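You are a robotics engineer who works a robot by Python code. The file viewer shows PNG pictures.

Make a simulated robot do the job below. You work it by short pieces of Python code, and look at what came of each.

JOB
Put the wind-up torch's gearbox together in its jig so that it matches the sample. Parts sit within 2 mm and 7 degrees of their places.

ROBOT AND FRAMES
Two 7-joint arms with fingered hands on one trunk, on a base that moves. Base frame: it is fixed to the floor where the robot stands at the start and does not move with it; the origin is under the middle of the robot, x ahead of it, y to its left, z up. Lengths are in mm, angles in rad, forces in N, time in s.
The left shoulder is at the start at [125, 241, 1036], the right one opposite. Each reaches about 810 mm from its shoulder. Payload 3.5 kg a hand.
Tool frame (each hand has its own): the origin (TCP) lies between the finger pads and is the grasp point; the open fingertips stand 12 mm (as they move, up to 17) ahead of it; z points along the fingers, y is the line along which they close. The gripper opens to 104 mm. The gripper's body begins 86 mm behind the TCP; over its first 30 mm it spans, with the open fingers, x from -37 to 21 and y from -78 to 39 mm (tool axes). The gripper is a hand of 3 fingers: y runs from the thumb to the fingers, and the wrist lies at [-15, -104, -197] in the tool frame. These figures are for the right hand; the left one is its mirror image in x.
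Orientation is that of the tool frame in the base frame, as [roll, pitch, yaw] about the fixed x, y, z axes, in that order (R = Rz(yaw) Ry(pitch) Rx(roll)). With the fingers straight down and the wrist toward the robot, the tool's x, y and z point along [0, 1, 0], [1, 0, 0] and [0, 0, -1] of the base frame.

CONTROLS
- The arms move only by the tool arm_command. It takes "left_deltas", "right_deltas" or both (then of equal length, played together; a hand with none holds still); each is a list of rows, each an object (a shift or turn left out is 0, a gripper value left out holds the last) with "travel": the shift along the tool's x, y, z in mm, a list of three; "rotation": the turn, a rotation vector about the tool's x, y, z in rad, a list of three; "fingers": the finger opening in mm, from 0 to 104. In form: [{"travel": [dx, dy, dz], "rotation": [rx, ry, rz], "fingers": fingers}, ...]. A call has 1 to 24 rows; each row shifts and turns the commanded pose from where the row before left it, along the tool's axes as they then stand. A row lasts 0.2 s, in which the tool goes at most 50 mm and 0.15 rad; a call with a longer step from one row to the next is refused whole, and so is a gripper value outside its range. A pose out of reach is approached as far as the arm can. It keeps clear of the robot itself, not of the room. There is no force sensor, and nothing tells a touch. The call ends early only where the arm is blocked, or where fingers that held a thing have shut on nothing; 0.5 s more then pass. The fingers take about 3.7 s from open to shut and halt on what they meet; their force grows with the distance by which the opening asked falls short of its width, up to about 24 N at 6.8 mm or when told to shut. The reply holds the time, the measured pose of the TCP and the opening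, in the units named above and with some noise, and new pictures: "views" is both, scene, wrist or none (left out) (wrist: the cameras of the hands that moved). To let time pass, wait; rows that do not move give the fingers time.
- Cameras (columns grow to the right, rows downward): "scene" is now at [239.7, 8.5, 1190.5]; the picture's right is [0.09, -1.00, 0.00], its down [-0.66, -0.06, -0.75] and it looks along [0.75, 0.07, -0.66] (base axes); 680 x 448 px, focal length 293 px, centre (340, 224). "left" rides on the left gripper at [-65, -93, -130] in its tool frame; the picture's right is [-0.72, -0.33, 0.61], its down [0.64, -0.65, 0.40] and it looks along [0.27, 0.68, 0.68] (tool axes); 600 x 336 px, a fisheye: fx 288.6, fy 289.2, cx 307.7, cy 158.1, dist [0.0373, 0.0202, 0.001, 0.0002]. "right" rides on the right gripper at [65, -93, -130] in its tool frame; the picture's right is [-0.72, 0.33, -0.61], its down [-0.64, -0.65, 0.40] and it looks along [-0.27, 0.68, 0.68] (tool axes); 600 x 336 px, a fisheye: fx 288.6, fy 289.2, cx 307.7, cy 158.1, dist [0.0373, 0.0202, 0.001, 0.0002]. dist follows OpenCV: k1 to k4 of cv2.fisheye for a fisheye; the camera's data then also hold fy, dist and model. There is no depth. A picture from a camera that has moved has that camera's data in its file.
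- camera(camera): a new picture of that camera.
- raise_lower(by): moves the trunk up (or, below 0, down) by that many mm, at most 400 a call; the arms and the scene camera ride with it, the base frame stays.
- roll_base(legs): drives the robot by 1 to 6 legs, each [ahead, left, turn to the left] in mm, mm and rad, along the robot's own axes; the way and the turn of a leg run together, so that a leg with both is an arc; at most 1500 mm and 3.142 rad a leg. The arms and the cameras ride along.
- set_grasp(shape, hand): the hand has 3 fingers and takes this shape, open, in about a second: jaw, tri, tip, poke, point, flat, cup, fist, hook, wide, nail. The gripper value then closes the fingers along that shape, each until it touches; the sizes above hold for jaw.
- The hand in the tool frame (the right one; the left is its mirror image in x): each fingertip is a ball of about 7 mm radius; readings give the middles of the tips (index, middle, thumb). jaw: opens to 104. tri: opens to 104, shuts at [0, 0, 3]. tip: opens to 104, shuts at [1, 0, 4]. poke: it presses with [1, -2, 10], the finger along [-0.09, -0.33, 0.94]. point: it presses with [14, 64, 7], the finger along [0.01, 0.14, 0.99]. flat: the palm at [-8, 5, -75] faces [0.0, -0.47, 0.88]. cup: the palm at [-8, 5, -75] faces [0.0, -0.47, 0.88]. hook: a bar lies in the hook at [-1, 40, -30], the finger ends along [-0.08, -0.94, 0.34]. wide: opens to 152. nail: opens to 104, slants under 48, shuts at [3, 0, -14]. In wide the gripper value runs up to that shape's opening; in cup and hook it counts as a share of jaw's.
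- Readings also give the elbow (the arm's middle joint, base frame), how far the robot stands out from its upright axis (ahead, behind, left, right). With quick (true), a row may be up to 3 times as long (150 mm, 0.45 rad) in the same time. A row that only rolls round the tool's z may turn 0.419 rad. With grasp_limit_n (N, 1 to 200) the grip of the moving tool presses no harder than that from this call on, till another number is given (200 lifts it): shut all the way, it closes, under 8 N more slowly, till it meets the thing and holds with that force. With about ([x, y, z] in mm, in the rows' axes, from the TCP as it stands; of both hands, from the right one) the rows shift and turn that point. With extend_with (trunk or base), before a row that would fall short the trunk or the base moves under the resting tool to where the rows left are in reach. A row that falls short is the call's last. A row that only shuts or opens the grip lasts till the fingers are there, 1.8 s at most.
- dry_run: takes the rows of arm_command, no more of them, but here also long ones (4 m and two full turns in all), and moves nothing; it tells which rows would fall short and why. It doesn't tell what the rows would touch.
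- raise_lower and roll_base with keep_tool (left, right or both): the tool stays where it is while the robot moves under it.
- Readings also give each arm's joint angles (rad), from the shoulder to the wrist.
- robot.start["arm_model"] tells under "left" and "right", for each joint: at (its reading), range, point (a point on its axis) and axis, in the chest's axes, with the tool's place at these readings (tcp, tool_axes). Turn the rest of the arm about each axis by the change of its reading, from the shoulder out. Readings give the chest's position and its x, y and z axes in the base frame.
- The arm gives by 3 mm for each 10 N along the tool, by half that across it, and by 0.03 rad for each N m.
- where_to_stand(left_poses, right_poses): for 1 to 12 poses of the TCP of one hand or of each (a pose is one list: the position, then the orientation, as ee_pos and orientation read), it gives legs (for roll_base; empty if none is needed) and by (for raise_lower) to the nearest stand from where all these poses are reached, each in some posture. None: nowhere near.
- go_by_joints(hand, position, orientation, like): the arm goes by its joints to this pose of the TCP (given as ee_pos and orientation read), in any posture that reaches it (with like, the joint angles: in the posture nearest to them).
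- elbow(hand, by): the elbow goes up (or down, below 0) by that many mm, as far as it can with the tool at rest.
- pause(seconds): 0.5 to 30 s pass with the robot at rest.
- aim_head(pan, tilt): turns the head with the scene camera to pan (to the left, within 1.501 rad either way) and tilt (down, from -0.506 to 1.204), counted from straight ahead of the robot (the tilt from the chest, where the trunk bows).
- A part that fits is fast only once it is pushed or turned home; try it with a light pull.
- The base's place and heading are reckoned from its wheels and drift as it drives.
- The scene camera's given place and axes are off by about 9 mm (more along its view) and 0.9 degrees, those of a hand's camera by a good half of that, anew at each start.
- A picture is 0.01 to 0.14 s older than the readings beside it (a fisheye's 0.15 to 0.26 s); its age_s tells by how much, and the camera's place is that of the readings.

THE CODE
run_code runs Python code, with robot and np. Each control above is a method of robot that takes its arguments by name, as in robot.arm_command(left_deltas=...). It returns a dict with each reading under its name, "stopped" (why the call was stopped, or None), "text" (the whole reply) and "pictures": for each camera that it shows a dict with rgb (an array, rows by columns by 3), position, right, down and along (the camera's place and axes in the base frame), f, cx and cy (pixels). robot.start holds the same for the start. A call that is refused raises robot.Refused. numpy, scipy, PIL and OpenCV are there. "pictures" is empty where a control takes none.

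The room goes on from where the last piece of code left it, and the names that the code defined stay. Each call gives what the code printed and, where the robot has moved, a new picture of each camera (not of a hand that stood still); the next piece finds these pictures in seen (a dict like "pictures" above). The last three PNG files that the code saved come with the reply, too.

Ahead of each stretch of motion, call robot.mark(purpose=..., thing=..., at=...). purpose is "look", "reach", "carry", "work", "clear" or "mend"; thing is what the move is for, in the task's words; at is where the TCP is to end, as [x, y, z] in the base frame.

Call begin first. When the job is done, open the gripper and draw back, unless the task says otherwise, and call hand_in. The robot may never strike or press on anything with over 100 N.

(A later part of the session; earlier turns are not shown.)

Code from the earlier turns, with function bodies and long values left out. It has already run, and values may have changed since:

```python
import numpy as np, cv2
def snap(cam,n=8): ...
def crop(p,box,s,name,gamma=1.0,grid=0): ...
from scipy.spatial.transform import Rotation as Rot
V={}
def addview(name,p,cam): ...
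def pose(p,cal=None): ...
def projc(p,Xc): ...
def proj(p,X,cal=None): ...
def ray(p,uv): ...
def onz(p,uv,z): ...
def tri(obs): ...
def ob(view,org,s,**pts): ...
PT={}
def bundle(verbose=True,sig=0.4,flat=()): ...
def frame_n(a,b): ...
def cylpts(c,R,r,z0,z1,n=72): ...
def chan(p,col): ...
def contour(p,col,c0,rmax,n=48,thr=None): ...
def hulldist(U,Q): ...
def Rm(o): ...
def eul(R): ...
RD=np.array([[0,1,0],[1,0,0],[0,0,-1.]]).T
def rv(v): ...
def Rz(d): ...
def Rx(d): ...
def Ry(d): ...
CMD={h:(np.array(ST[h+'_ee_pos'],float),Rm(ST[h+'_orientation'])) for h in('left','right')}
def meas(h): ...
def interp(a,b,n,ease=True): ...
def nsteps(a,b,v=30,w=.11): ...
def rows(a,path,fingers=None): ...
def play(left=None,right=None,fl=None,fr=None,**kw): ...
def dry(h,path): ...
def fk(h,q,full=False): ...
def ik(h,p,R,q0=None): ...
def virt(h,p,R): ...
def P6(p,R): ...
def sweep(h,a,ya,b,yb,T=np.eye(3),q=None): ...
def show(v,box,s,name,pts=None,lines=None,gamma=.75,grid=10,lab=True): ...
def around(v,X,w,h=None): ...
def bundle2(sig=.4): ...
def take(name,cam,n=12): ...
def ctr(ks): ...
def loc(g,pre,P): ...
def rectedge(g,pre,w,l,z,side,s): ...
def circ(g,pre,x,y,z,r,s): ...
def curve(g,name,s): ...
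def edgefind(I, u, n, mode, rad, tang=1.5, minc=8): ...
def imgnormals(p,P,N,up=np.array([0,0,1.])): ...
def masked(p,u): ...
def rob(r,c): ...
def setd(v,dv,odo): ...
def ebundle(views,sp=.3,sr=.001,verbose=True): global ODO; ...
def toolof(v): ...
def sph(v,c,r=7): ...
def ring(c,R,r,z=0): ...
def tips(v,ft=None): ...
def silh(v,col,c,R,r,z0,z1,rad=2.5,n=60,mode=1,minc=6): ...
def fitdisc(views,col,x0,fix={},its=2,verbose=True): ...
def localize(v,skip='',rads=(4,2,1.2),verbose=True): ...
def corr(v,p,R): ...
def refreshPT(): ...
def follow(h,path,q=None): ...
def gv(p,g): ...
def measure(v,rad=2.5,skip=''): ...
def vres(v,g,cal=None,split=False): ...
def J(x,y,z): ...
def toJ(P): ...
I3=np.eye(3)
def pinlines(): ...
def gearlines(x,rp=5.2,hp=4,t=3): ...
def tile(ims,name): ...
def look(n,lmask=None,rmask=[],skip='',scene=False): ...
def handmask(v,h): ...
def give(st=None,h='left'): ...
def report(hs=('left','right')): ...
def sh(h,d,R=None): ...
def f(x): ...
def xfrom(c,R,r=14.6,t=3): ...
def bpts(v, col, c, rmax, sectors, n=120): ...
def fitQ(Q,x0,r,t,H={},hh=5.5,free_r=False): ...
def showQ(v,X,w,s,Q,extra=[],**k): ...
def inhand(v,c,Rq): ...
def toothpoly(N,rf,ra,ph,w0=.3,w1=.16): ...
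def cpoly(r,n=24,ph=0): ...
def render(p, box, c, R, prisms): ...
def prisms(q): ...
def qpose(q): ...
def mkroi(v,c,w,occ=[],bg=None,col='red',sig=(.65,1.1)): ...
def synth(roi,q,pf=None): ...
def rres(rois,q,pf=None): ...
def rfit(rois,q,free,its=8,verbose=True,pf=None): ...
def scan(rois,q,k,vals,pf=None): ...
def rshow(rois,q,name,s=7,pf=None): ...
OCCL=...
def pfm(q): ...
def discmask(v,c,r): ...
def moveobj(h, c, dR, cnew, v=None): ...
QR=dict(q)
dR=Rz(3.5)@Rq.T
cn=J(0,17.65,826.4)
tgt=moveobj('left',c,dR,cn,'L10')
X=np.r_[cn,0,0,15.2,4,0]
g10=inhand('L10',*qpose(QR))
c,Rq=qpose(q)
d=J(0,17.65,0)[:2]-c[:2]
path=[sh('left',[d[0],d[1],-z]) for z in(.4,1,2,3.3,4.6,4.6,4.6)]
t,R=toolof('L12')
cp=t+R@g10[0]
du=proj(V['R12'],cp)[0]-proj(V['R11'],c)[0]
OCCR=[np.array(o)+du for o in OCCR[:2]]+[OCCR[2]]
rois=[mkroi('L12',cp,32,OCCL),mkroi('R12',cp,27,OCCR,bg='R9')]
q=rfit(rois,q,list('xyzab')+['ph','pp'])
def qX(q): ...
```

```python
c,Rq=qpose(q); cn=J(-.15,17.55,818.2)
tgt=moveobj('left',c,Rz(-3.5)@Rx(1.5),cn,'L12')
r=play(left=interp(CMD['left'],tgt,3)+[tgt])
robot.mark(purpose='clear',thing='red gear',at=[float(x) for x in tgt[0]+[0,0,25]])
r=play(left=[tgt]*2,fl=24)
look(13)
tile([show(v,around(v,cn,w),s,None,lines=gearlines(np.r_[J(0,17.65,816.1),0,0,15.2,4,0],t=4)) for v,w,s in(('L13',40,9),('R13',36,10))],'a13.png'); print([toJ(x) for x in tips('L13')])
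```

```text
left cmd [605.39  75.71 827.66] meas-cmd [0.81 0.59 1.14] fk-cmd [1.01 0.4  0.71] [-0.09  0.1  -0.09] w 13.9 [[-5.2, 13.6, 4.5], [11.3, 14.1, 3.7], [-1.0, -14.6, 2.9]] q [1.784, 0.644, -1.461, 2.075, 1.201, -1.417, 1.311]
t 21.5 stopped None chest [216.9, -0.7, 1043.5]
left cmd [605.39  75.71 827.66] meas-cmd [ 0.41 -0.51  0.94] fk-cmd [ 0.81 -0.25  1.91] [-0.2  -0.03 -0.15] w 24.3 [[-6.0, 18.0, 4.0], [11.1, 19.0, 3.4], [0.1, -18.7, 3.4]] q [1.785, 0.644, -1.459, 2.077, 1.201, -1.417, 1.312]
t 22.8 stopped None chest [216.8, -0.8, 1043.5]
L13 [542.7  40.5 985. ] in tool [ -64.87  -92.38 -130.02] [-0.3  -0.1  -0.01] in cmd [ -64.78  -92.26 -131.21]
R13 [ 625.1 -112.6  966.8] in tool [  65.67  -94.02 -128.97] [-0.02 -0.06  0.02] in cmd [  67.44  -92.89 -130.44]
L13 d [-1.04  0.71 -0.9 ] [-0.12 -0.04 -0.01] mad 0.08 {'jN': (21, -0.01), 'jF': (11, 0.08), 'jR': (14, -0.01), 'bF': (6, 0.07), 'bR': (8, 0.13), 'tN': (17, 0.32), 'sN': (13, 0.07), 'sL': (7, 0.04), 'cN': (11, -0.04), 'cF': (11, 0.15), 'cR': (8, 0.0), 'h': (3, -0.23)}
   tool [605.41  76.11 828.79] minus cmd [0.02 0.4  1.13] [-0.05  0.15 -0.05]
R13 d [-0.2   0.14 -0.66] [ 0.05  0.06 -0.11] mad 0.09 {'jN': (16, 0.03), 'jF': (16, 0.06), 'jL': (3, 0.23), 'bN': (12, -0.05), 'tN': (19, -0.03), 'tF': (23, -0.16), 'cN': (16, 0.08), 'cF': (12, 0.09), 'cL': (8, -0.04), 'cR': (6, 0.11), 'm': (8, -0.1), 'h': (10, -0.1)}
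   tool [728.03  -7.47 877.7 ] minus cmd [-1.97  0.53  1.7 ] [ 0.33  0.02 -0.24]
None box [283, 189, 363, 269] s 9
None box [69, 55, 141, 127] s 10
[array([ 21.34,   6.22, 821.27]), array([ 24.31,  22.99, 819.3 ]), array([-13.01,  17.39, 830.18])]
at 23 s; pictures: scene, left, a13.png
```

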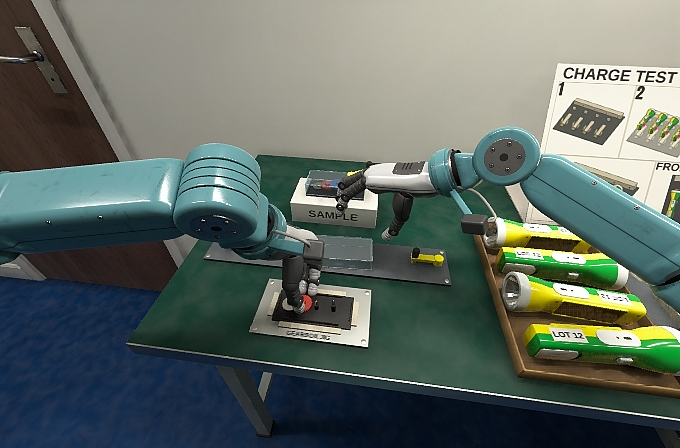

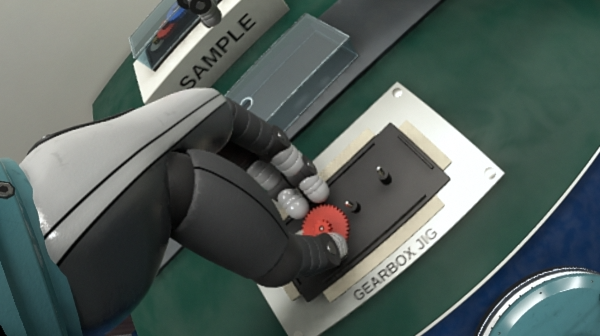

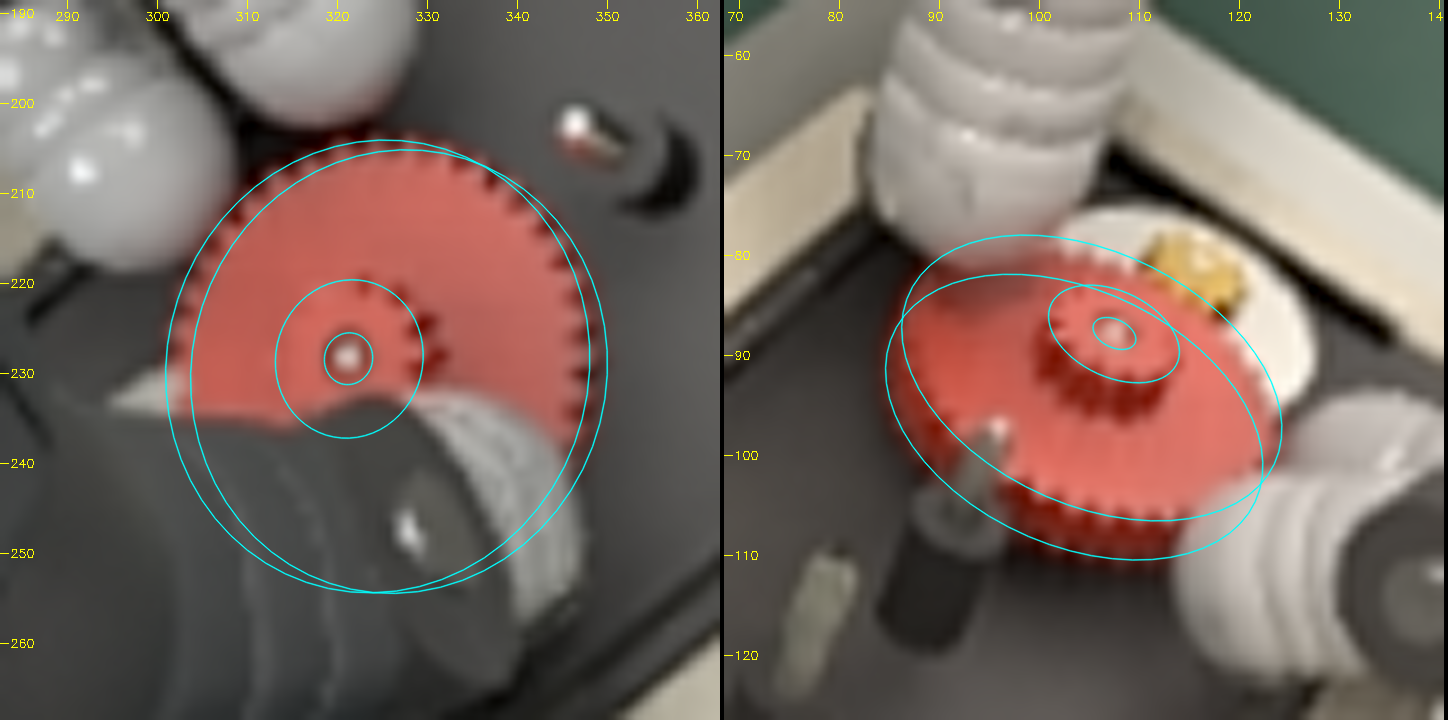

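```python
cn=J(0,17.65,816.1)
rois=[mkroi('L13',cn,32,[[(285,228),(303,228),(304,233),(316,234),(324,230),(338,231),(347,238),(352,262),(285,262)],[(285,190),(331,190),(328,201),(320,204),(311,201),(310,212),(302,220),(285,220)],cpoly(6)+[349,204]]),
      mkroi('R13',cn,27,[[(80,60),(108,60),(102,81),(96,83),(82,81)],[(112,120),(113,106),(119,101),(124,99),(128,91),(145,91),(145,120)],[(93,94),(99,95),(99,115),(84,115),(87,103)]],bg='R9')]
q.update(x=cn[0],y=cn[1],z=cn[2],a=0,b=0); q,_=scan(rois,q,'ph',np.arange(0,10,1.)); q,_=scan(rois,q,'pp',np.arange(0,30,3.)); QR=rfit(rois,q,list('xyzab')+['ph','pp'])
cb=PT['Btop']+[1.5,0,-7]
qb=dict(x=cb[0],y=cb[1],z=cb[2],a=0,b=0,N=42,rf=16.4,ra=17.6,ph=0,t=4,Np=12,pf=4.4,pa=5.55,pp=0,hp=4.2,rh=1.5)
rois=[mkroi('L6',cb,32,col='blue'),mkroi('L9',cb,28,col='blue'),mkroi('R13',cb,17,[cpoly(5)+[246,100]],col='blue')]
qb=rfit(rois,qb,list('xyz'))
for N in(40,42,44): print(N,scan(rois,{**qb,'N':N},'ph',np.arange(0,10,1.)*36/N)[1].round(2))
qb,_=scan(rois,qb,'ph',np.arange(0,8.5,.8)); qb,_=scan(rois,qb,'pp',np.arange(0,30,3.)); qb=rfit(rois,qb,list('xyzab')+['ph','pp','ra','rf','hp'])
rshow(rois,qb,'a14.png',6)
```

```text
x=599.71(0.02) y=78.88(0.02) z=815.89(0.03) a=-0.67(0.15) b=0.61(0.18) ph=8.87(0.11) pp=22.44(0.57) rms 3.703 J [ -0.02  17.56 815.89]
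x=722.10(0.03) y=231.43(0.03) z=816.27(0.04) rms 3.575 J [115.58 175.31 816.27]
40 [3.44 3.47 3.49 3.53 3.54 3.52 3.52 3.48 3.44 3.44]
42 [3.58 3.43 3.28 3.21 3.28 3.42 3.55 3.65 3.68 3.66]
44 [3.53 3.53 3.5  3.47 3.42 3.39 3.39 3.44 3.48 3.51]
x=721.98(0.02) y=231.44(0.02) z=816.24(0.03) a=0.18(0.09) b=-0.14(0.09) ph=2.75(0.08) pp=0.88(0.37) ra=17.48(0.02) rf=16.28(0.02) hp=4.45(0.03) rms 3.094 J [115.47 175.32 816.24]
at 23 s; pictures: a14.png
```

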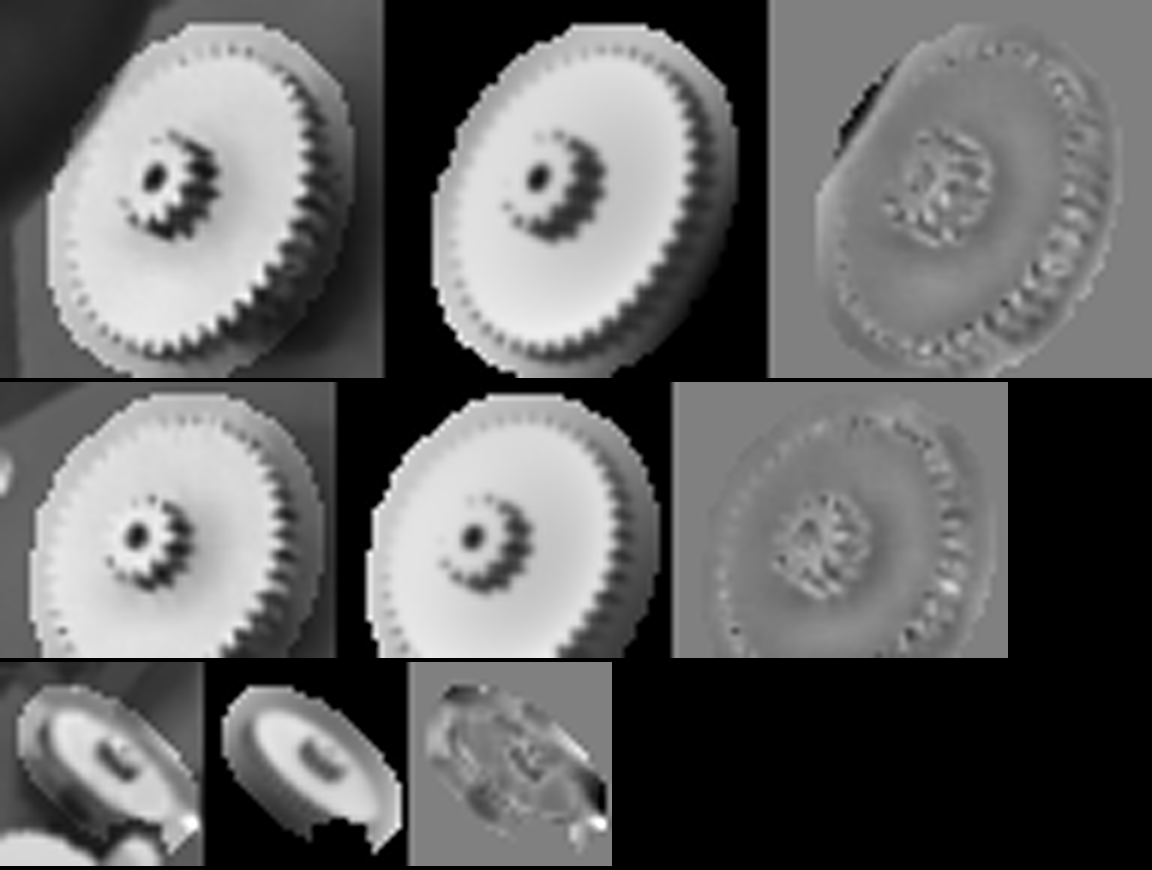

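```python
from scipy.interpolate import PchipInterpolator
def via(h,pts,Rend,n,r0=0.1,r1=.9):
    # smooth path through the points, slow at both ends
    P=np.array([CMD[h][0]]+[np.array(p,float) for p in pts]); s=np.r_[0,np.cumsum(np.linalg.norm(np.diff(P,axis=0),axis=1))]; s/=s[-1]
    f=PchipInterpolator(s,P); w=Rot.from_matrix(Rend@CMD[h][1].T).as_rotvec() if Rend.shape==(3,3) else Rend; out=[]
    for i in range(1,n+1):
        u=i/n; e=.25*u+.75*(3*u*u-2*u**3); k=np.clip((u-r0)/(r1-r0),0,1); k=.6*k+.4*(3*k*k-2*k**3)
        out.append((f(e),rv(w*k)@CMD[h][1]))
    return out
Rg=Rz(-12)@RD; cb=qpose(qb)[0]; pg=cb-Rg@[2.4,.3,4.6]
tgt=corr('L12',pg+[0,0,5],Rg); p0=CMD['left'][0]
path=via('left',[p0+[1,0,22],[655,135,872],[712,218,868],tgt[0]+[0,0,16],tgt[0]],tgt[1],14,.2,.8)
print(np.array([p for p,R in path]).round())
robot.mark(purpose='reach',thing='blue gear',at=[float(x) for x in pg])
r=play(left=path+[tgt]*2,fl=[None,None]+[46]*14)
LMASK2=[[(0,130),(215,80),(285,125),(330,170),(325,195),(295,215),(290,243),(350,245),(365,265),(355,300),(230,340),(0,340)]]
look(14)
tile([show(v,around(v,cb,w),s,None,lines=gearlines(qX(qb),t=4)+[sph(v,c) for c in tips('L14')]) for v,w,s in(('L14',60,6),('R14',36,10))],'a14.png'); print(inhand('L14',cb,I3)[0],tips('L14'))
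show('L14',around('L14',[718,166,824],36),14,'b14.png',gamma=1.6)
```

```text
[[606.  76. 836.]
 [606.  76. 848.]
 [610.  79. 856.]
 [620.  91. 863.]
 [637. 111. 869.]
 [654. 133. 872.]
 [668. 154. 872.]
 [684. 177. 871.]
 [697. 197. 870.]
 [708. 213. 869.]
 [716. 223. 863.]
 [721. 228. 846.]
 [721. 228. 834.]
 [721. 228. 826.]]
left cmd [720.82 228.39 826.39] meas-cmd [ 0.28 -1.09  1.51] fk-cmd [ 0.15 -1.17  1.61] [ 0.04  0.19 -0.02] w 45.2 [[-5.9, 29.0, 3.5], [11.4, 30.0, 4.0], [0.0, -30.9, 4.0]] q [1.745, 0.956, -1.454, 1.887, 1.061, -1.131, 0.81]
t 26.1 stopped None chest [216.9, -0.8, 1043.6]
L14 [616.2 182.5 956.9] in tool [ -66.09  -93.41 -128.68] [-0.13  0.05 -0.04] in cmd [ -67.28  -92.47 -130.41]
R14 [ 625.2 -112.6  966.8] in tool [  65.67  -94.02 -128.97] [-0.01 -0.06  0.03] in cmd [  67.35  -92.86 -130.42]
L14 d [-0.16  1.4  -0.5 ] [0.12 0.06 0.04] mad 0.08 {'jF': (10, -0.05), 'tN': (24, -0.0), 'tF': (14, 0.03), 'sN': (4, 0.23), 'sL': (9, -0.11), 'cN': (6, -0.0), 'cF': (3, 0.44), 'cL': (8, 0.09), 'h': (7, -0.05)}
   tool [719.82 227.83 827.15] minus cmd [-1.   -0.56  0.76] [0.17 0.32 0.22]
R14 d [-0.07  0.26 -0.69] [ 0.    0.06 -0.08] mad 0.09 {'jN': (17, -0.04), 'jF': (24, -0.03), 'jL': (14, 0.08), 'bN': (17, 0.01), 'tN': (35, -0.03), 'tF': (21, -0.21), 'cN': (16, 0.11), 'cF': (9, 0.18), 'cL': (8, 0.02), 'cR': (6, 0.12), 'm': (15, -0.18), 'h': (10, -0.1)}
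   tool [728.19  -7.36 877.57] minus cmd [-1.81  0.64  1.57] [ 0.28  0.03 -0.2 ]
None box [259, 163, 379, 283] s 6
None box [205, 50, 277, 122] s 10
[ 4.    1.43 10.9 ] [[746.98 216.11 823.55]
 [751.5  232.83 823.  ]
 [689.56 234.16 823.28]]
b14.png box [354, 101, 426, 173] s 14
at 26 s; pictures: scene, left, a14.png, b14.png
```

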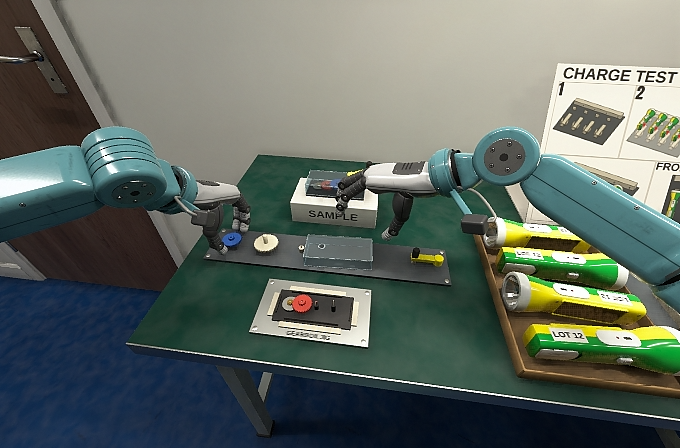

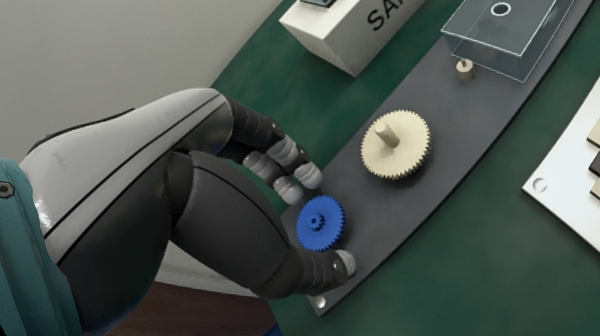

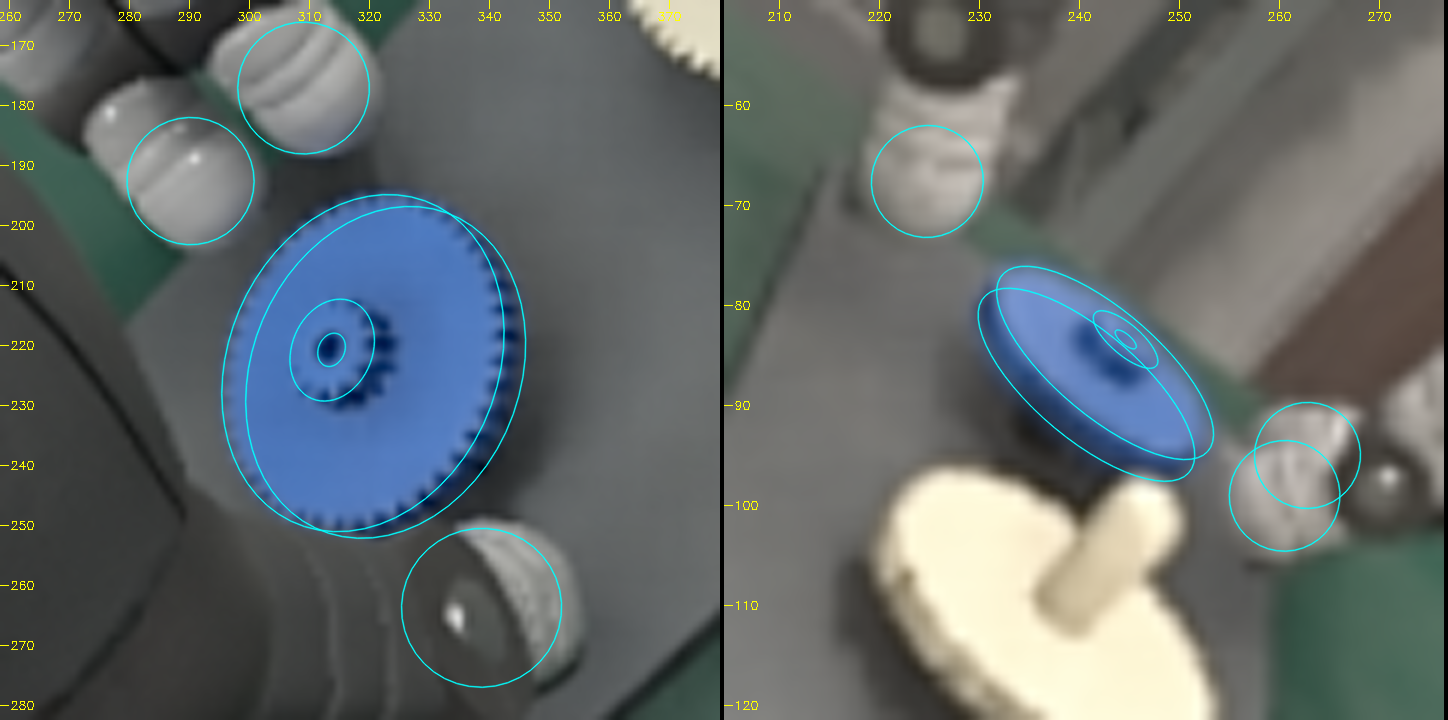

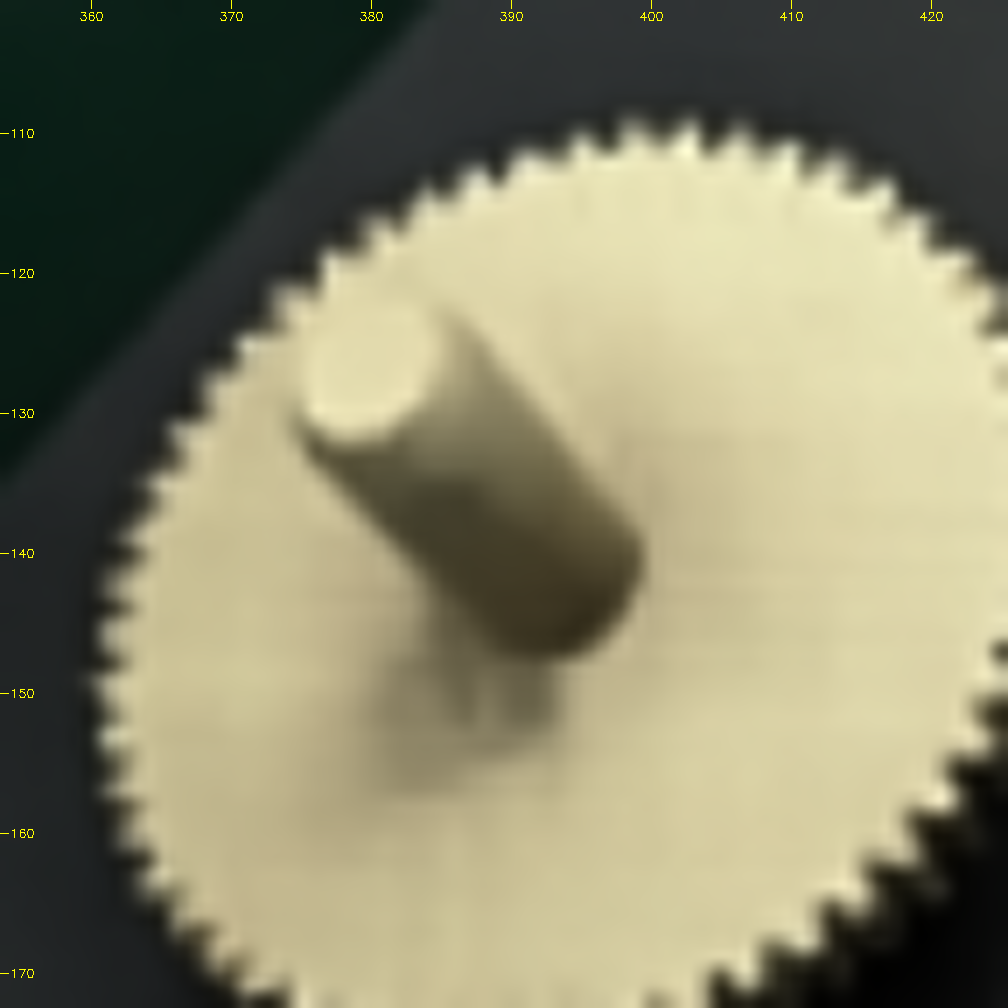

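```python
t,R=toolof('L14'); d=R@(inhand('L14',cb,I3)[0]-[2.4,.3,4.6]); tgt=sh('left',d)
r=play(left=interp(CMD['left'],tgt,2)+[tgt]*5,fl=[None,None,None,0,None,None,None],grasp_limit_n=5)
look(15)
tile([show(v,around(v,cb,w),s,None,lines=gearlines(qX(qb),t=4)+[sph(v,c) for c in tips('L15')]) for v,w,s in(('L15',50,7),('R15',30,12))],'a15.png'); print(inhand('L15',cb,I3)[0],tips('L15'))
```

```text
left cmd [722.22 229.72 820.08] meas-cmd [-0.22 -0.22  0.82] fk-cmd [ 0.01 -1.71  1.51] [-0.09  0.18 -0.1 ] w 28.5 [[-6.3, 19.8, 2.9], [10.6, 19.9, 4.0], [-0.1, -22.5, 2.9]] q [1.731, 0.956, -1.457, 1.88, 1.051, -1.115, 0.808]
t 28.8 stopped None chest [217.0, -0.7, 1043.6]
L15 [618.  185.9 950. ] in tool [ -64.86  -92.78 -128.72] [-0.23 -0.03 -0.02] in cmd [ -65.16  -92.52 -129.83]
R15 [ 625.3 -112.6  966.7] in tool [  65.67  -94.02 -128.97] [-0.02 -0.06  0.04] in cmd [  67.25  -92.86 -130.32]
L15 d [-0.21 -0.12  0.07] [-0.02  0.01 -0.07] mad 0.05 {'jF': (9, -0.06), 'tN': (23, -0.02), 'tF': (14, 0.04), 'sN': (3, 0.25), 'sL': (9, -0.06), 'cN': (5, -0.04), 'cL': (8, 0.1)}
   tool [721.68 229.44 820.83] minus cmd [-0.54 -0.27  0.75] [0.08 0.28 0.18]
R15 d [-0.11  0.22 -0.56] [ 0.02  0.08 -0.08] mad 0.1 {'jN': (17, -0.05), 'jF': (24, -0.02), 'jL': (14, 0.11), 'bN': (17, -0.01), 'tN': (35, -0.02), 'tF': (21, -0.21), 'cN': (16, 0.12), 'cF': (12, 0.23), 'cL': (8, -0.01), 'cR': (6, 0.1), 'm': (15, -0.1), 'h': (10, -0.09)}
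   tool [728.22  -7.39 877.57] minus cmd [-1.78  0.61  1.57] [ 0.29  0.05 -0.21]
None box [266, 170, 366, 270] s 7
None box [211, 56, 271, 116] s 12
[ 2.03 -0.1   4.58] [[739.75 219.2  817.89]
 [743.32 235.71 816.72]
 [699.63 233.96 818.  ]]
at 29 s; pictures: scene, left, a15.png
```

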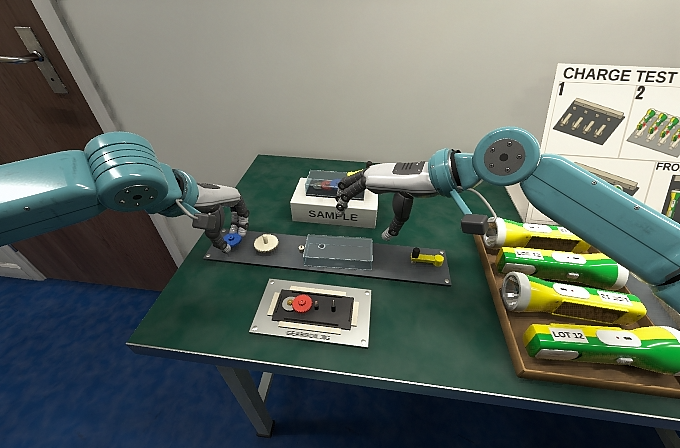

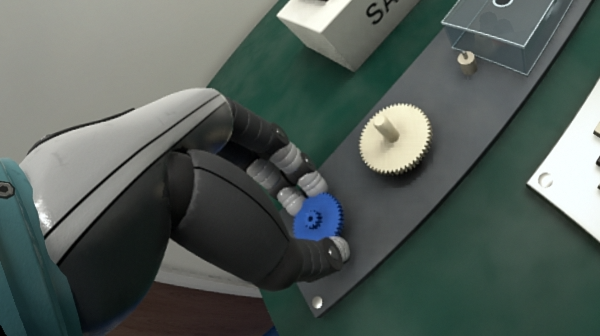

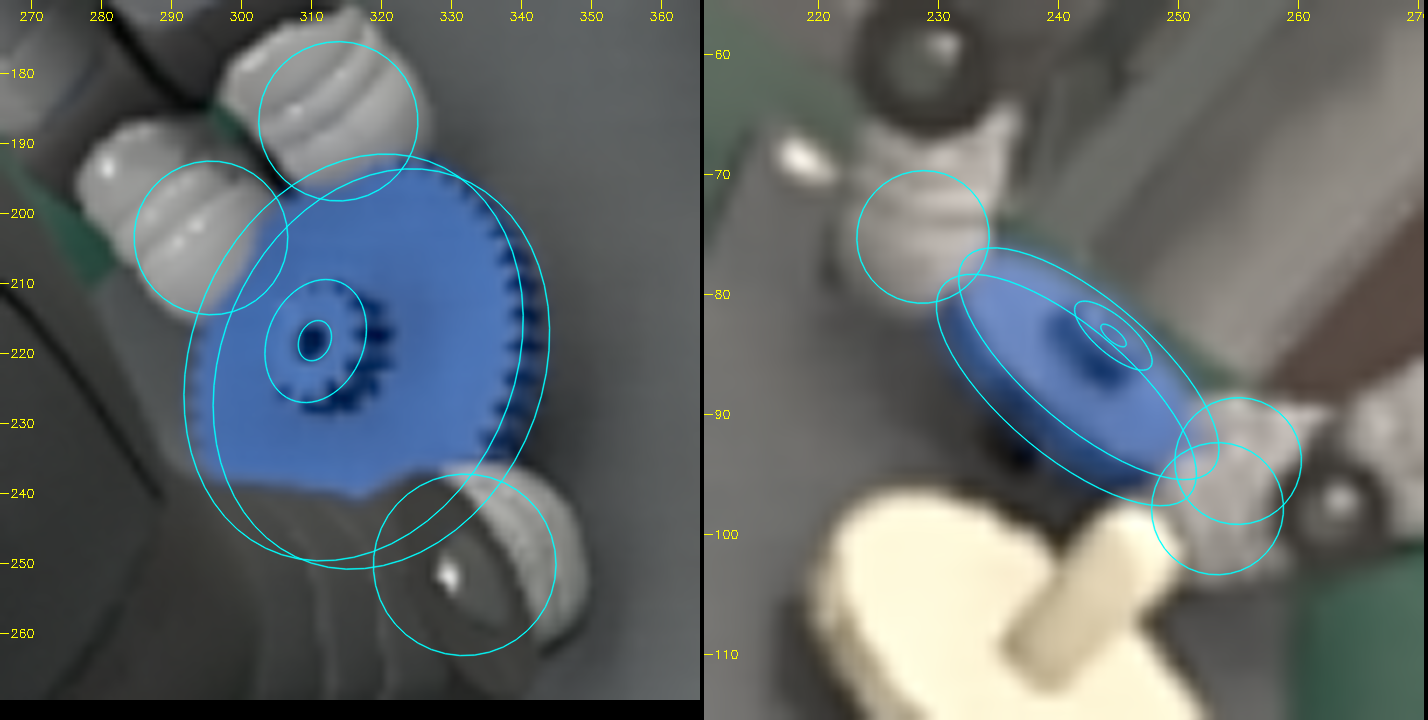

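```python
gin=inhand('L15',cb,I3); t,R=toolof('L15'); Rf=Rz(4.8)@R; cn=J(0,-4,834); pf=cn-Rf@gin[0]
tgt=corr('L11',pf,Rf); p0=CMD['left'][0]
lift=[sh('left',[0,0,z]) for z in(2,6,12,20)]
keep=CMD['left']; CMD['left']=lift[-1]
path=via('left',[p0+[-4,-2,38],[670,165,864],tgt[0]+[6,12,18],tgt[0]],tgt[1],11); CMD['left']=keep
print(np.array([p for p,R in path]).round())
robot.mark(purpose='carry',thing='blue gear',at=[float(x) for x in pf-[0,0,13]])
r=play(left=lift+path+[tgt]*3)
look(16)
t,R=toolof('L16'); cp=t+R@gin[0]; print(toJ(cp)); q=dict(qb); q.update(x=cp[0],y=cp[1],z=cp[2],ph=qb['ph']+4.8,pp=qb['pp']+4.8)
tile([show(v,around(v,cp,w),s,None,lines=gearlines(qX(q),t=4)) for v,w,s in(('L16',40,9),('R16',36,10))],'a16.png')
```

```text
[[720. 229. 852.]
 [715. 225. 859.]
 [703. 211. 862.]
 [685. 186. 864.]
 [666. 159. 864.]
 [647. 133. 863.]
 [630. 107. 862.]
 [615.  85. 859.]
 [606.  69. 856.]
 [600.  59. 847.]
 [598.  54. 838.]]
left cmd [598.13  54.3  837.64] meas-cmd [-0.13 -1.4   0.56] fk-cmd [-0.12 -0.87 -0.41] [ 0.09  0.09 -0.21] w 27.4 [[-5.8, 20.3, 4.3], [11.3, 19.1, 4.1], [-0.1, -22.5, 2.9]] q [1.808, 0.508, -1.51, 2.239, 0.904, -1.63, 1.564]
t 32.5 stopped None chest [216.6, -0.3, 1041.1]
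L16 [499.5   1.8 967.7] in tool [ -64.18  -91.71 -128.66] [-0.17 -0.05  0.06] in cmd [ -65.29  -91.74 -129.31]
R16 [ 625.3 -112.6  966.7] in tool [  65.67  -94.02 -128.97] [-0.02 -0.06  0.04] in cmd [  67.25  -92.86 -130.32]
L16 d [-0.69 -0.14 -0.46] [-0.05 -0.01  0.  ] mad 0.13 {'jN': (18, -0.01), 'jF': (9, 0.2), 'jR': (14, 0.07), 'bF': (5, 0.07), 'bR': (9, -0.12), 'tN': (19, 0.25), 'tF': (8, 0.34), 'sN': (12, 0.01), 'sR': (9, 0.06), 'cN': (9, -0.16), 'cF': (7, -0.2), 'cR': (8, -0.06)}
   tool [598.48  53.35 837.63] minus cmd [ 0.35 -0.95 -0.  ] [ 0.07  0.13 -0.06]
R16 d [-0.42  0.11 -0.58] [ 0.05  0.01 -0.11] mad 0.1 {'jN': (8, -0.01), 'jF': (17, 0.03), 'jL': (4, 0.21), 'bN': (9, -0.01), 'tN': (25, -0.01), 'tF': (23, -0.06), 'tL': (6, -0.12), 'cN': (16, 0.12), 'cF': (13, 0.24), 'cL': (8, -0.01), 'cR': (6, 0.21), 'm': (4, -0.05), 'h': (10, -0.07)}
   tool [728.09  -7.5  877.76] minus cmd [-1.91  0.5   1.76] [ 0.33 -0.02 -0.24]
[ -0.09  -6.   833.04]
None box [276, 180, 356, 260] s 9
None box [61, 55, 133, 127] s 10
at 33 s; pictures: scene, left, a16.png
```

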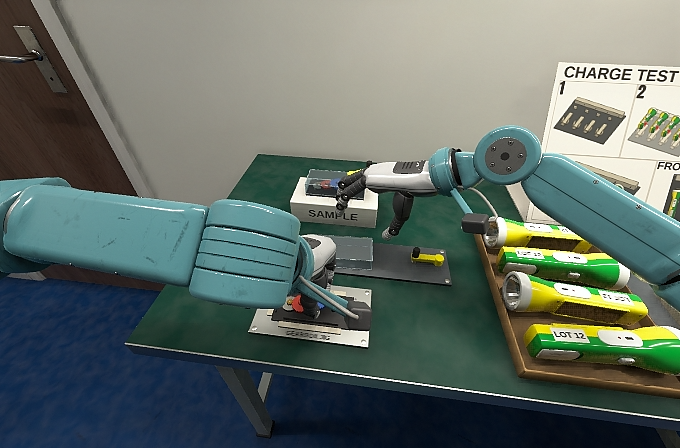

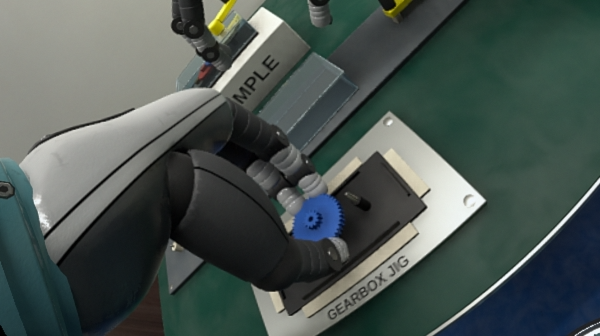

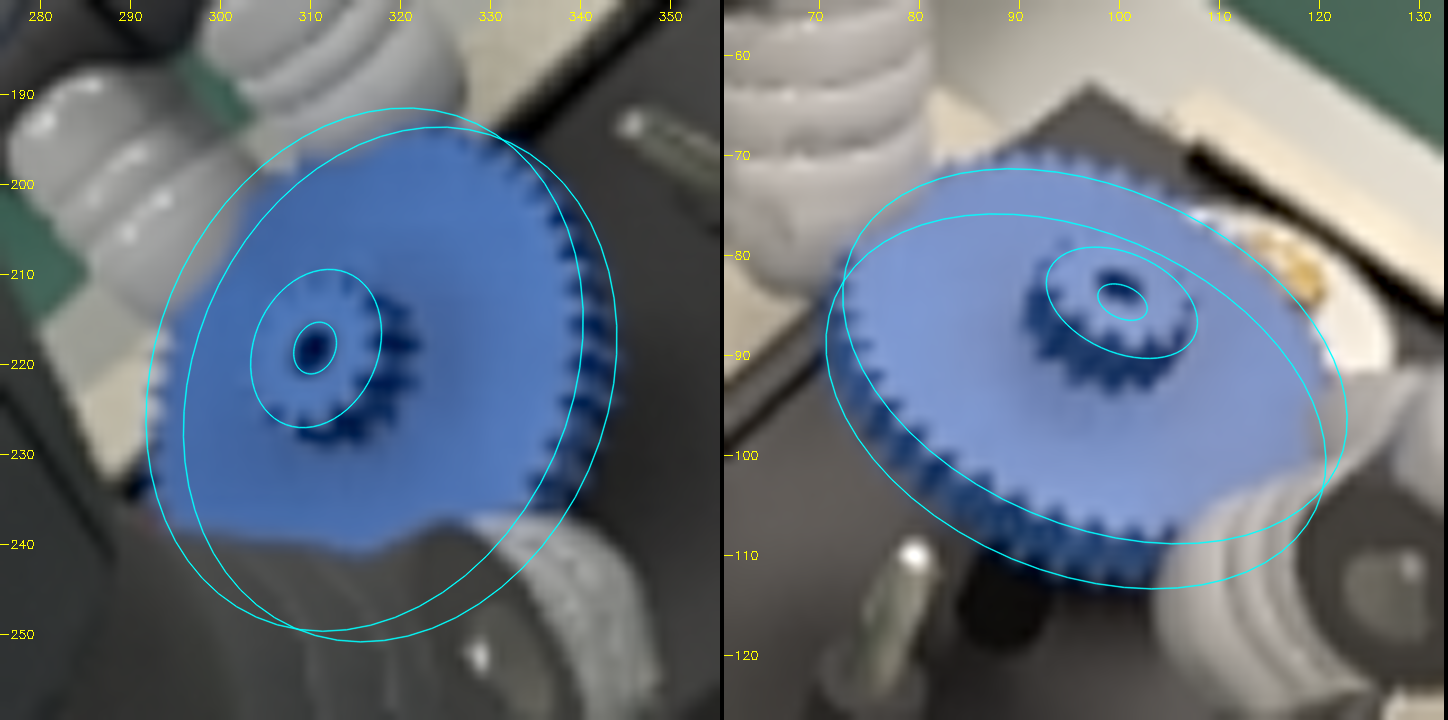

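```python
OCCL=[[(280,230),(293,236),(315,239),(324,234),(336,234),(348,240),(352,262),(280,262)],[(280,180),(329,180),(328,195),(320,198),(308,201),(303,210),(294,220),(280,220)]]
OCCR=[[(55,50),(83,50),(83,73),(75,82),(68,87),(55,87)],[(101,130),(102,110),(108,102),(117,99),(118,90),(140,88),(140,130)],cpoly(5)+[79,112]]
rois=[mkroi('L16',cp,36,OCCL,col='blue'),mkroi('R16',cp,32,OCCR,bg='R15',col='blue')]
q=rfit(rois,q,list('xyzab')); q,_=scan(rois,q,'ph',q['ph']+np.arange(-4,4.5,1)); q,_=scan(rois,q,'pp',q['pp']+np.arange(-15,15,3)); q=rfit(rois,q,list('xyzab')+['ph','pp'])
rshow(rois,q,'b16.png',6)
tile([show('L16',[330,180,390,240],10,None,lines=pinlines(),gamma=.6),show('R16',[60,90,120,150],10,None,lines=pinlines(),gamma=.6)],'a16.png')
```

```text
x=598.12(0.02) y=55.35(0.02) z=833.39(0.03) a=1.02(0.11) b=0.25(0.15) rms 4.047 J [ -0.58  -6.02 833.39]
x=597.83(0.02) y=55.60(0.02) z=833.34(0.02) a=1.92(0.08) b=1.49(0.13) ph=9.83(0.08) pp=8.50(0.37) rms 3.661 J [ -0.88  -5.78 833.34]
None box [330, 180, 390, 240] s 10
None box [60, 90, 120, 150] s 10
at 33 s; pictures: b16.png, a16.png
```

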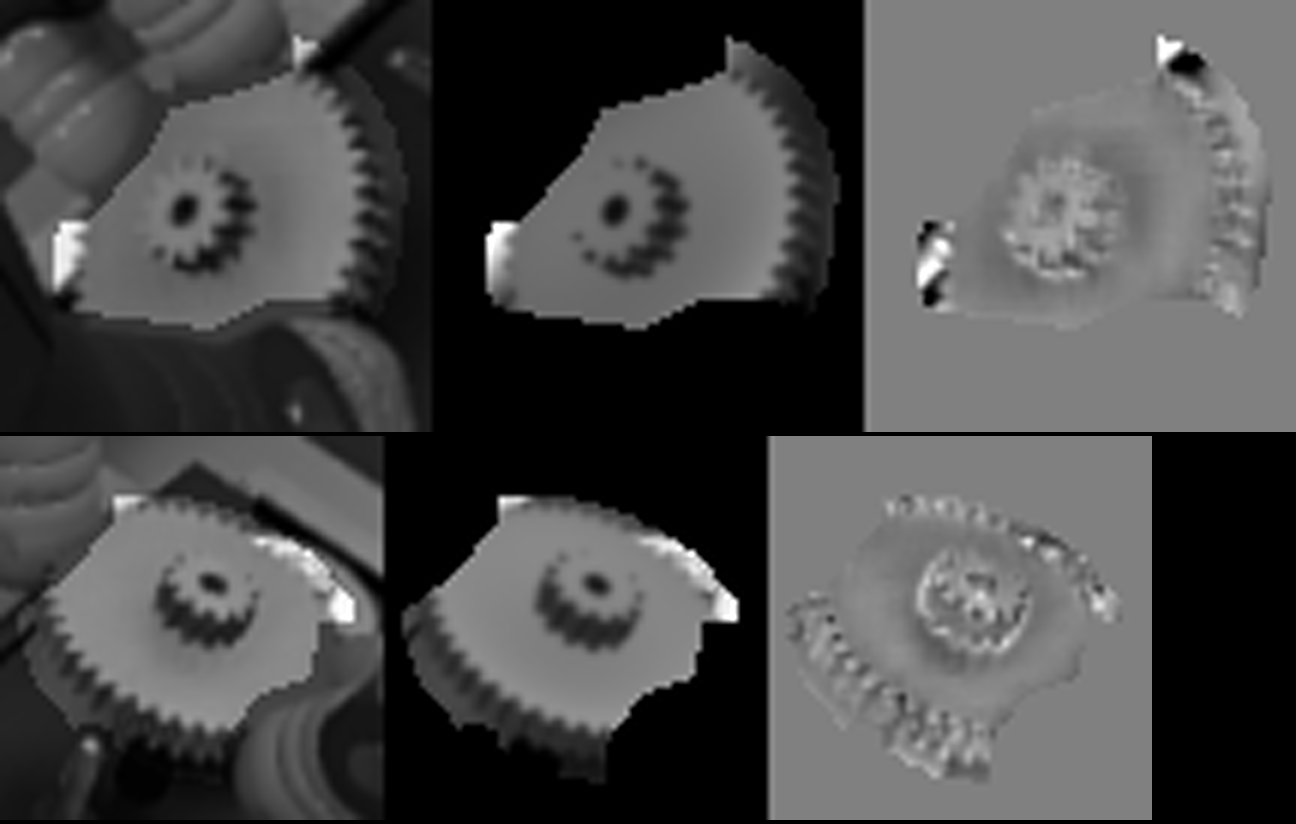

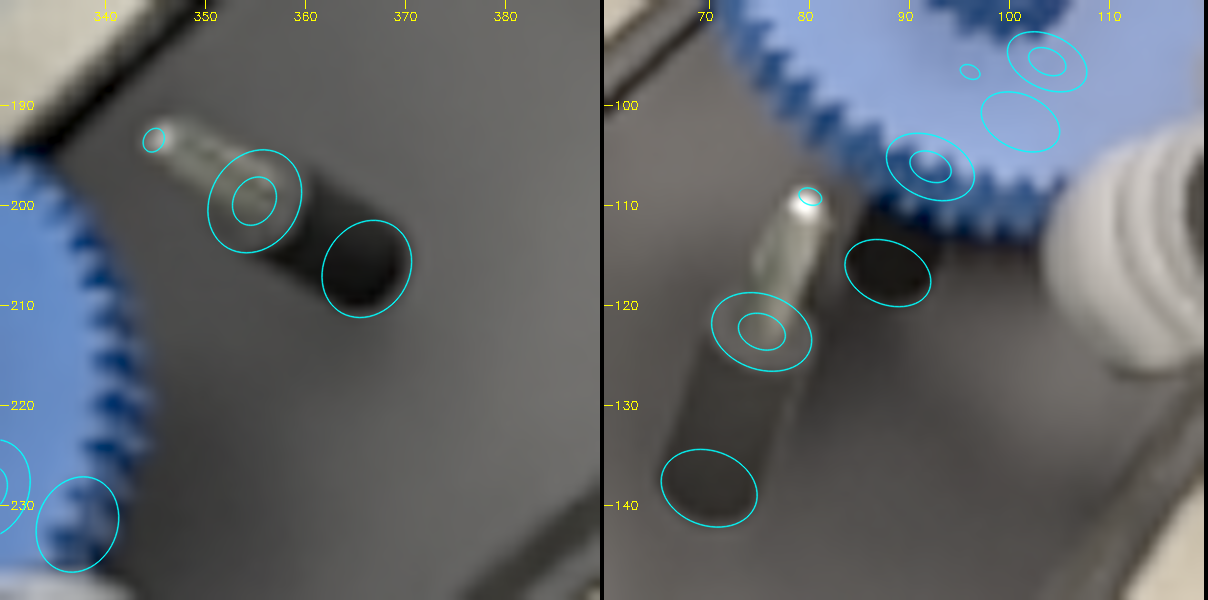

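```python
c,Rq=qpose(q); g16=inhand('L16',c,Rq); cn=J(0,-4,830.2)
tgt=moveobj('left',c,Rz(-2.3)@Rq.T,cn,'L16')
r=play(left=interp(CMD['left'],tgt,2)+[tgt]*3)
look(17)
def refit(n,n0,q,g,col,w=(36,32),dph=0,bg='R15'):
    global OCCR
    c=qpose(q)[0]; t,R=toolof('L%d'%n); cp=t+R@g[0]; print('by own camera',toJ(cp))
    du=proj(V['R%d'%n],cp)[0]-proj(V['R%d'%n0],c)[0]; OCCR=[np.array(o)+du for o in OCCR[:2]]+OCCR[2:]
    rois=[mkroi('L%d'%n,cp,w[0],OCCL,col=col),mkroi('R%d'%n,cp,w[1],OCCR,bg=bg,col=col)]
    X=xfrom(cp,R@g[1]); q={**q,'x':cp[0],'y':cp[1],'z':cp[2],'a':np.degrees(X[3]),'b':np.degrees(X[4]),'ph':q['ph']+dph,'pp':q['pp']+dph}
    q=rfit(rois,q,list('xyzab')+['ph']+(['pp'] if q.get('Np') else []))
    tile([show(v,around(v,cp,ww),s,None,lines=gearlines(qX(q),t=4)) for v,ww,s in(('L%d'%n,44,8),('R%d'%n,44,8))],'a%d.png'%n)
    return q
q=refit(17,16,q,g16,'blue',dph=-2.3)
```

```text
left cmd [598.89  56.17 834.58] meas-cmd [-1.09 -0.87 -1.38] fk-cmd [-0.41 -0.69 -0.55] [ 0.21  0.14 -0.32] w 27.4 [[-5.8, 20.3, 4.3], [11.3, 19.1, 4.1], [-0.1, -22.5, 2.9]] q [1.787, 0.555, -1.515, 2.274, 0.855, -1.571, 1.538]
t 33.6 stopped None chest [216.6, -0.3, 1041.2]
L17 [493.   11.9 963.2] in tool [ -65.16  -92.73 -130.08] [-0.27 -0.01 -0.15] in cmd [ -65.84  -93.71 -128.83]
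R17 [ 625.2 -112.6  966.7] in tool [  65.77  -94.05 -128.98] [-0.02 -0.07  0.04] in cmd [  67.35  -92.89 -130.33]
L17 d [ 1.04  0.15 -0.49] [-0.   -0.04 -0.04] mad 0.11 {'jN': (17, -0.03), 'jF': (9, 0.13), 'jR': (14, 0.04), 'bF': (4, -0.05), 'bR': (9, -0.05), 'tN': (19, 0.24), 'tF': (9, 0.32), 'sN': (11, 0.09), 'sR': (9, 0.04), 'cN': (8, -0.13), 'cF': (7, 0.09), 'cR': (7, -0.07)}
   tool [598.65  55.33 833.92] minus cmd [-0.24 -0.84 -0.67] [ 0.24  0.28 -0.23]
R17 d [-0.24  0.04 -0.68] [ 0.06  0.03 -0.11] mad 0.1 {'jN': (8, -0.03), 'jF': (17, -0.01), 'jL': (4, 0.22), 'bN': (8, -0.05), 'tN': (26, -0.02), 'tF': (23, -0.1), 'tL': (7, -0.16), 'cN': (16, 0.1), 'cF': (14, 0.14), 'cL': (8, 0.09), 'cR': (6, 0.23), 'm': (6, 0.0), 'h': (10, -0.12)}
   tool [728.13  -7.56 877.62] minus cmd [-1.87  0.44  1.62] [ 0.33  0.   -0.24]
by own camera [ -0.6   -3.9  829.54]
x=598.20(0.02) y=57.47(0.02) z=829.47(0.02) a=0.26(0.08) b=0.38(0.12) ph=7.35(0.08) pp=5.83(0.34) rms 3.583 J [ -0.59  -3.9  829.47]
None box [272, 177, 360, 265] s 8
None box [52, 49, 140, 137] s 8
at 34 s; pictures: scene, left, a17.png
```

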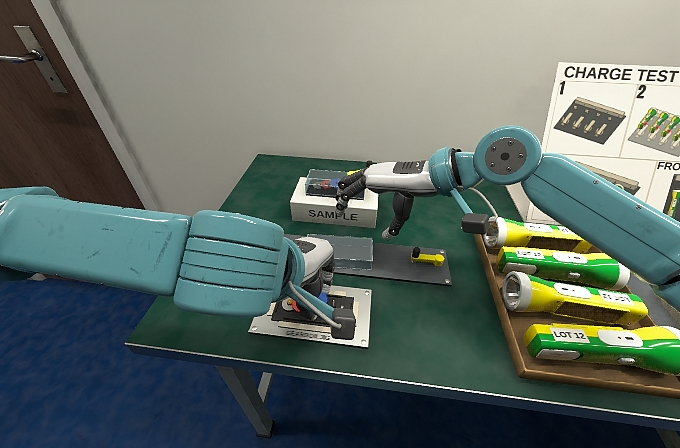

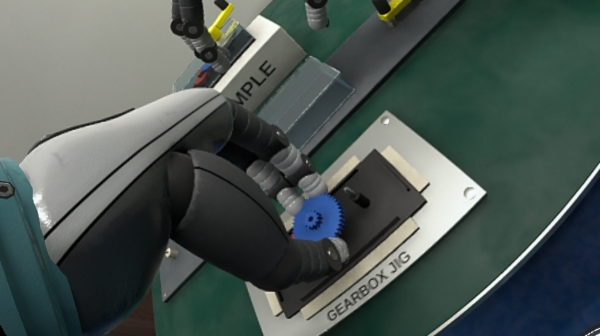

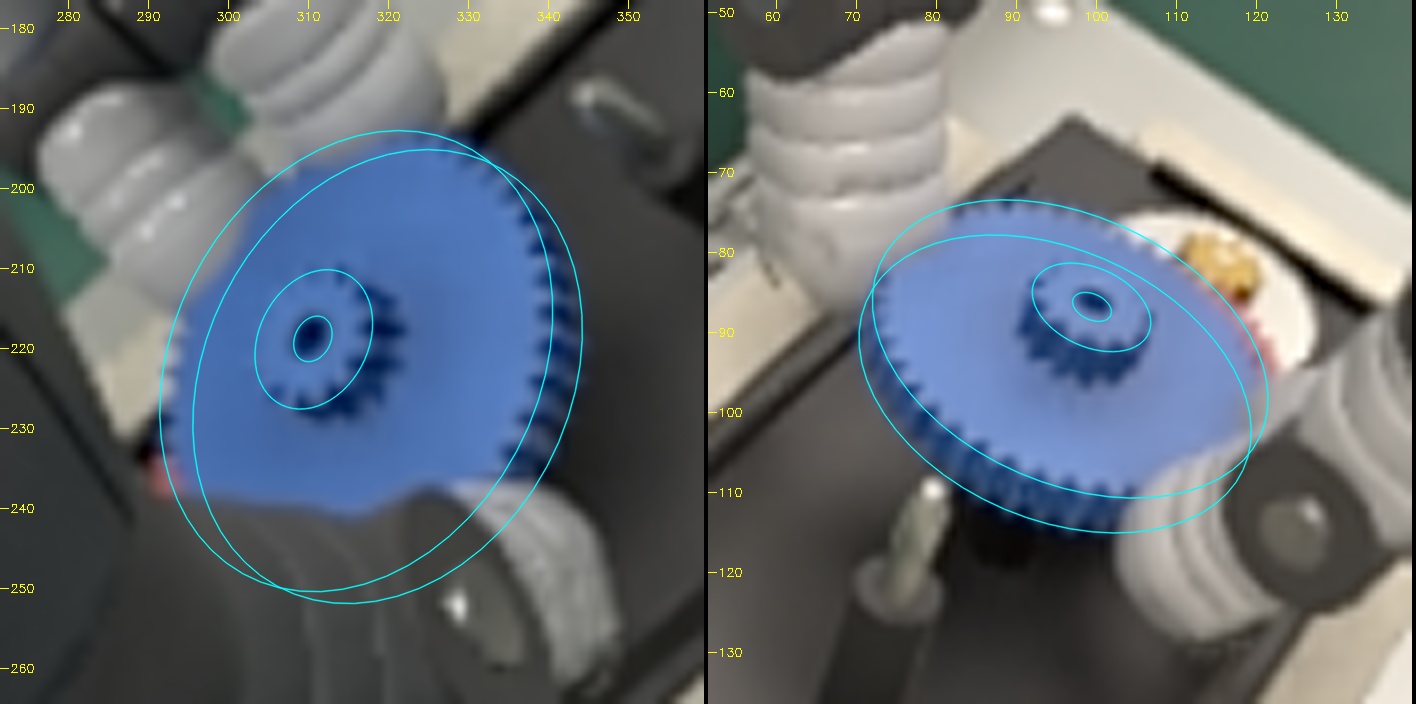

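```python
d=J(0,-4,0)[:2]-qpose(q)[0][:2]
r=play(left=[sh('left',[d[0],d[1],-z]) for z in(0,.6,1.6,3,4.8,6.6,8.2,8.2,8.2)])
look(18); q=refit(18,17,q,g16,'blue')
```

```text
left cmd [599.48  56.04 826.38] meas-cmd [-1.18 -0.74 -0.28] fk-cmd [-1.    0.15 -0.06] [ 0.15  0.26 -0.36] w 25.1 [[-6.1, 16.6, 3.0], [10.9, 16.2, 2.6], [-0.8, -20.0, 2.0]] q [1.77, 0.559, -1.527, 2.272, 0.833, -1.56, 1.538]
t 35.9 stopped None chest [216.3, -0.2, 1041.2]
L18 [494.9  12.7 955.1] in tool [ -64.09  -91.64 -129.  ] [-0.2  -0.09 -0.09] in cmd [ -64.72  -92.57 -128.94]
R18 [ 625.  -112.6  966.9] in tool [  66.36  -93.11 -129.06] [-0.02 -0.05  0.02] in cmd [  67.54  -92.88 -130.54]
L18 d [-0.85 -0.22 -0.24] [-0.04  0.02 -0.02] mad 0.11 {'jN': (17, -0.04), 'jF': (8, 0.14), 'jR': (14, 0.03), 'bF': (5, 0.04), 'bR': (9, -0.03), 'tN': (18, 0.26), 'tF': (9, 0.35), 'sN': (12, 0.04), 'sR': (9, 0.05), 'cN': (8, -0.17), 'cF': (8, -0.14), 'cR': (8, -0.07)}
   tool [598.63  55.76 826.03] minus cmd [-0.85 -0.28 -0.35] [ 0.27  0.31 -0.26]
R18 d [-0.28 -0.   -0.66] [ 0.06  0.03 -0.1 ] mad 0.1 {'jN': (8, -0.01), 'jF': (16, -0.01), 'jL': (4, 0.19), 'bN': (6, -0.02), 'tN': (26, -0.03), 'tF': (23, -0.13), 'tL': (7, -0.12), 'cN': (16, 0.09), 'cF': (12, 0.11), 'cL': (8, 0.11), 'cR': (6, 0.23), 'm': (8, 0.07), 'h': (10, -0.13)}
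   tool [727.88  -7.58 877.87] minus cmd [-2.12  0.42  1.87] [ 0.34 -0.01 -0.22]
by own camera [ -0.64  -3.47 821.66]
x=599.03(0.07) y=59.87(0.08) z=821.62(0.09) a=-5.65(0.31) b=-1.93(0.46) ph=7.67(0.36) pp=4.66(1.62) rms 6.546 J [  0.13  -1.47 821.62]
None box [272, 177, 360, 265] s 8
None box [49, 57, 137, 145] s 8
at 36 s; pictures: scene, left, a18.png
```

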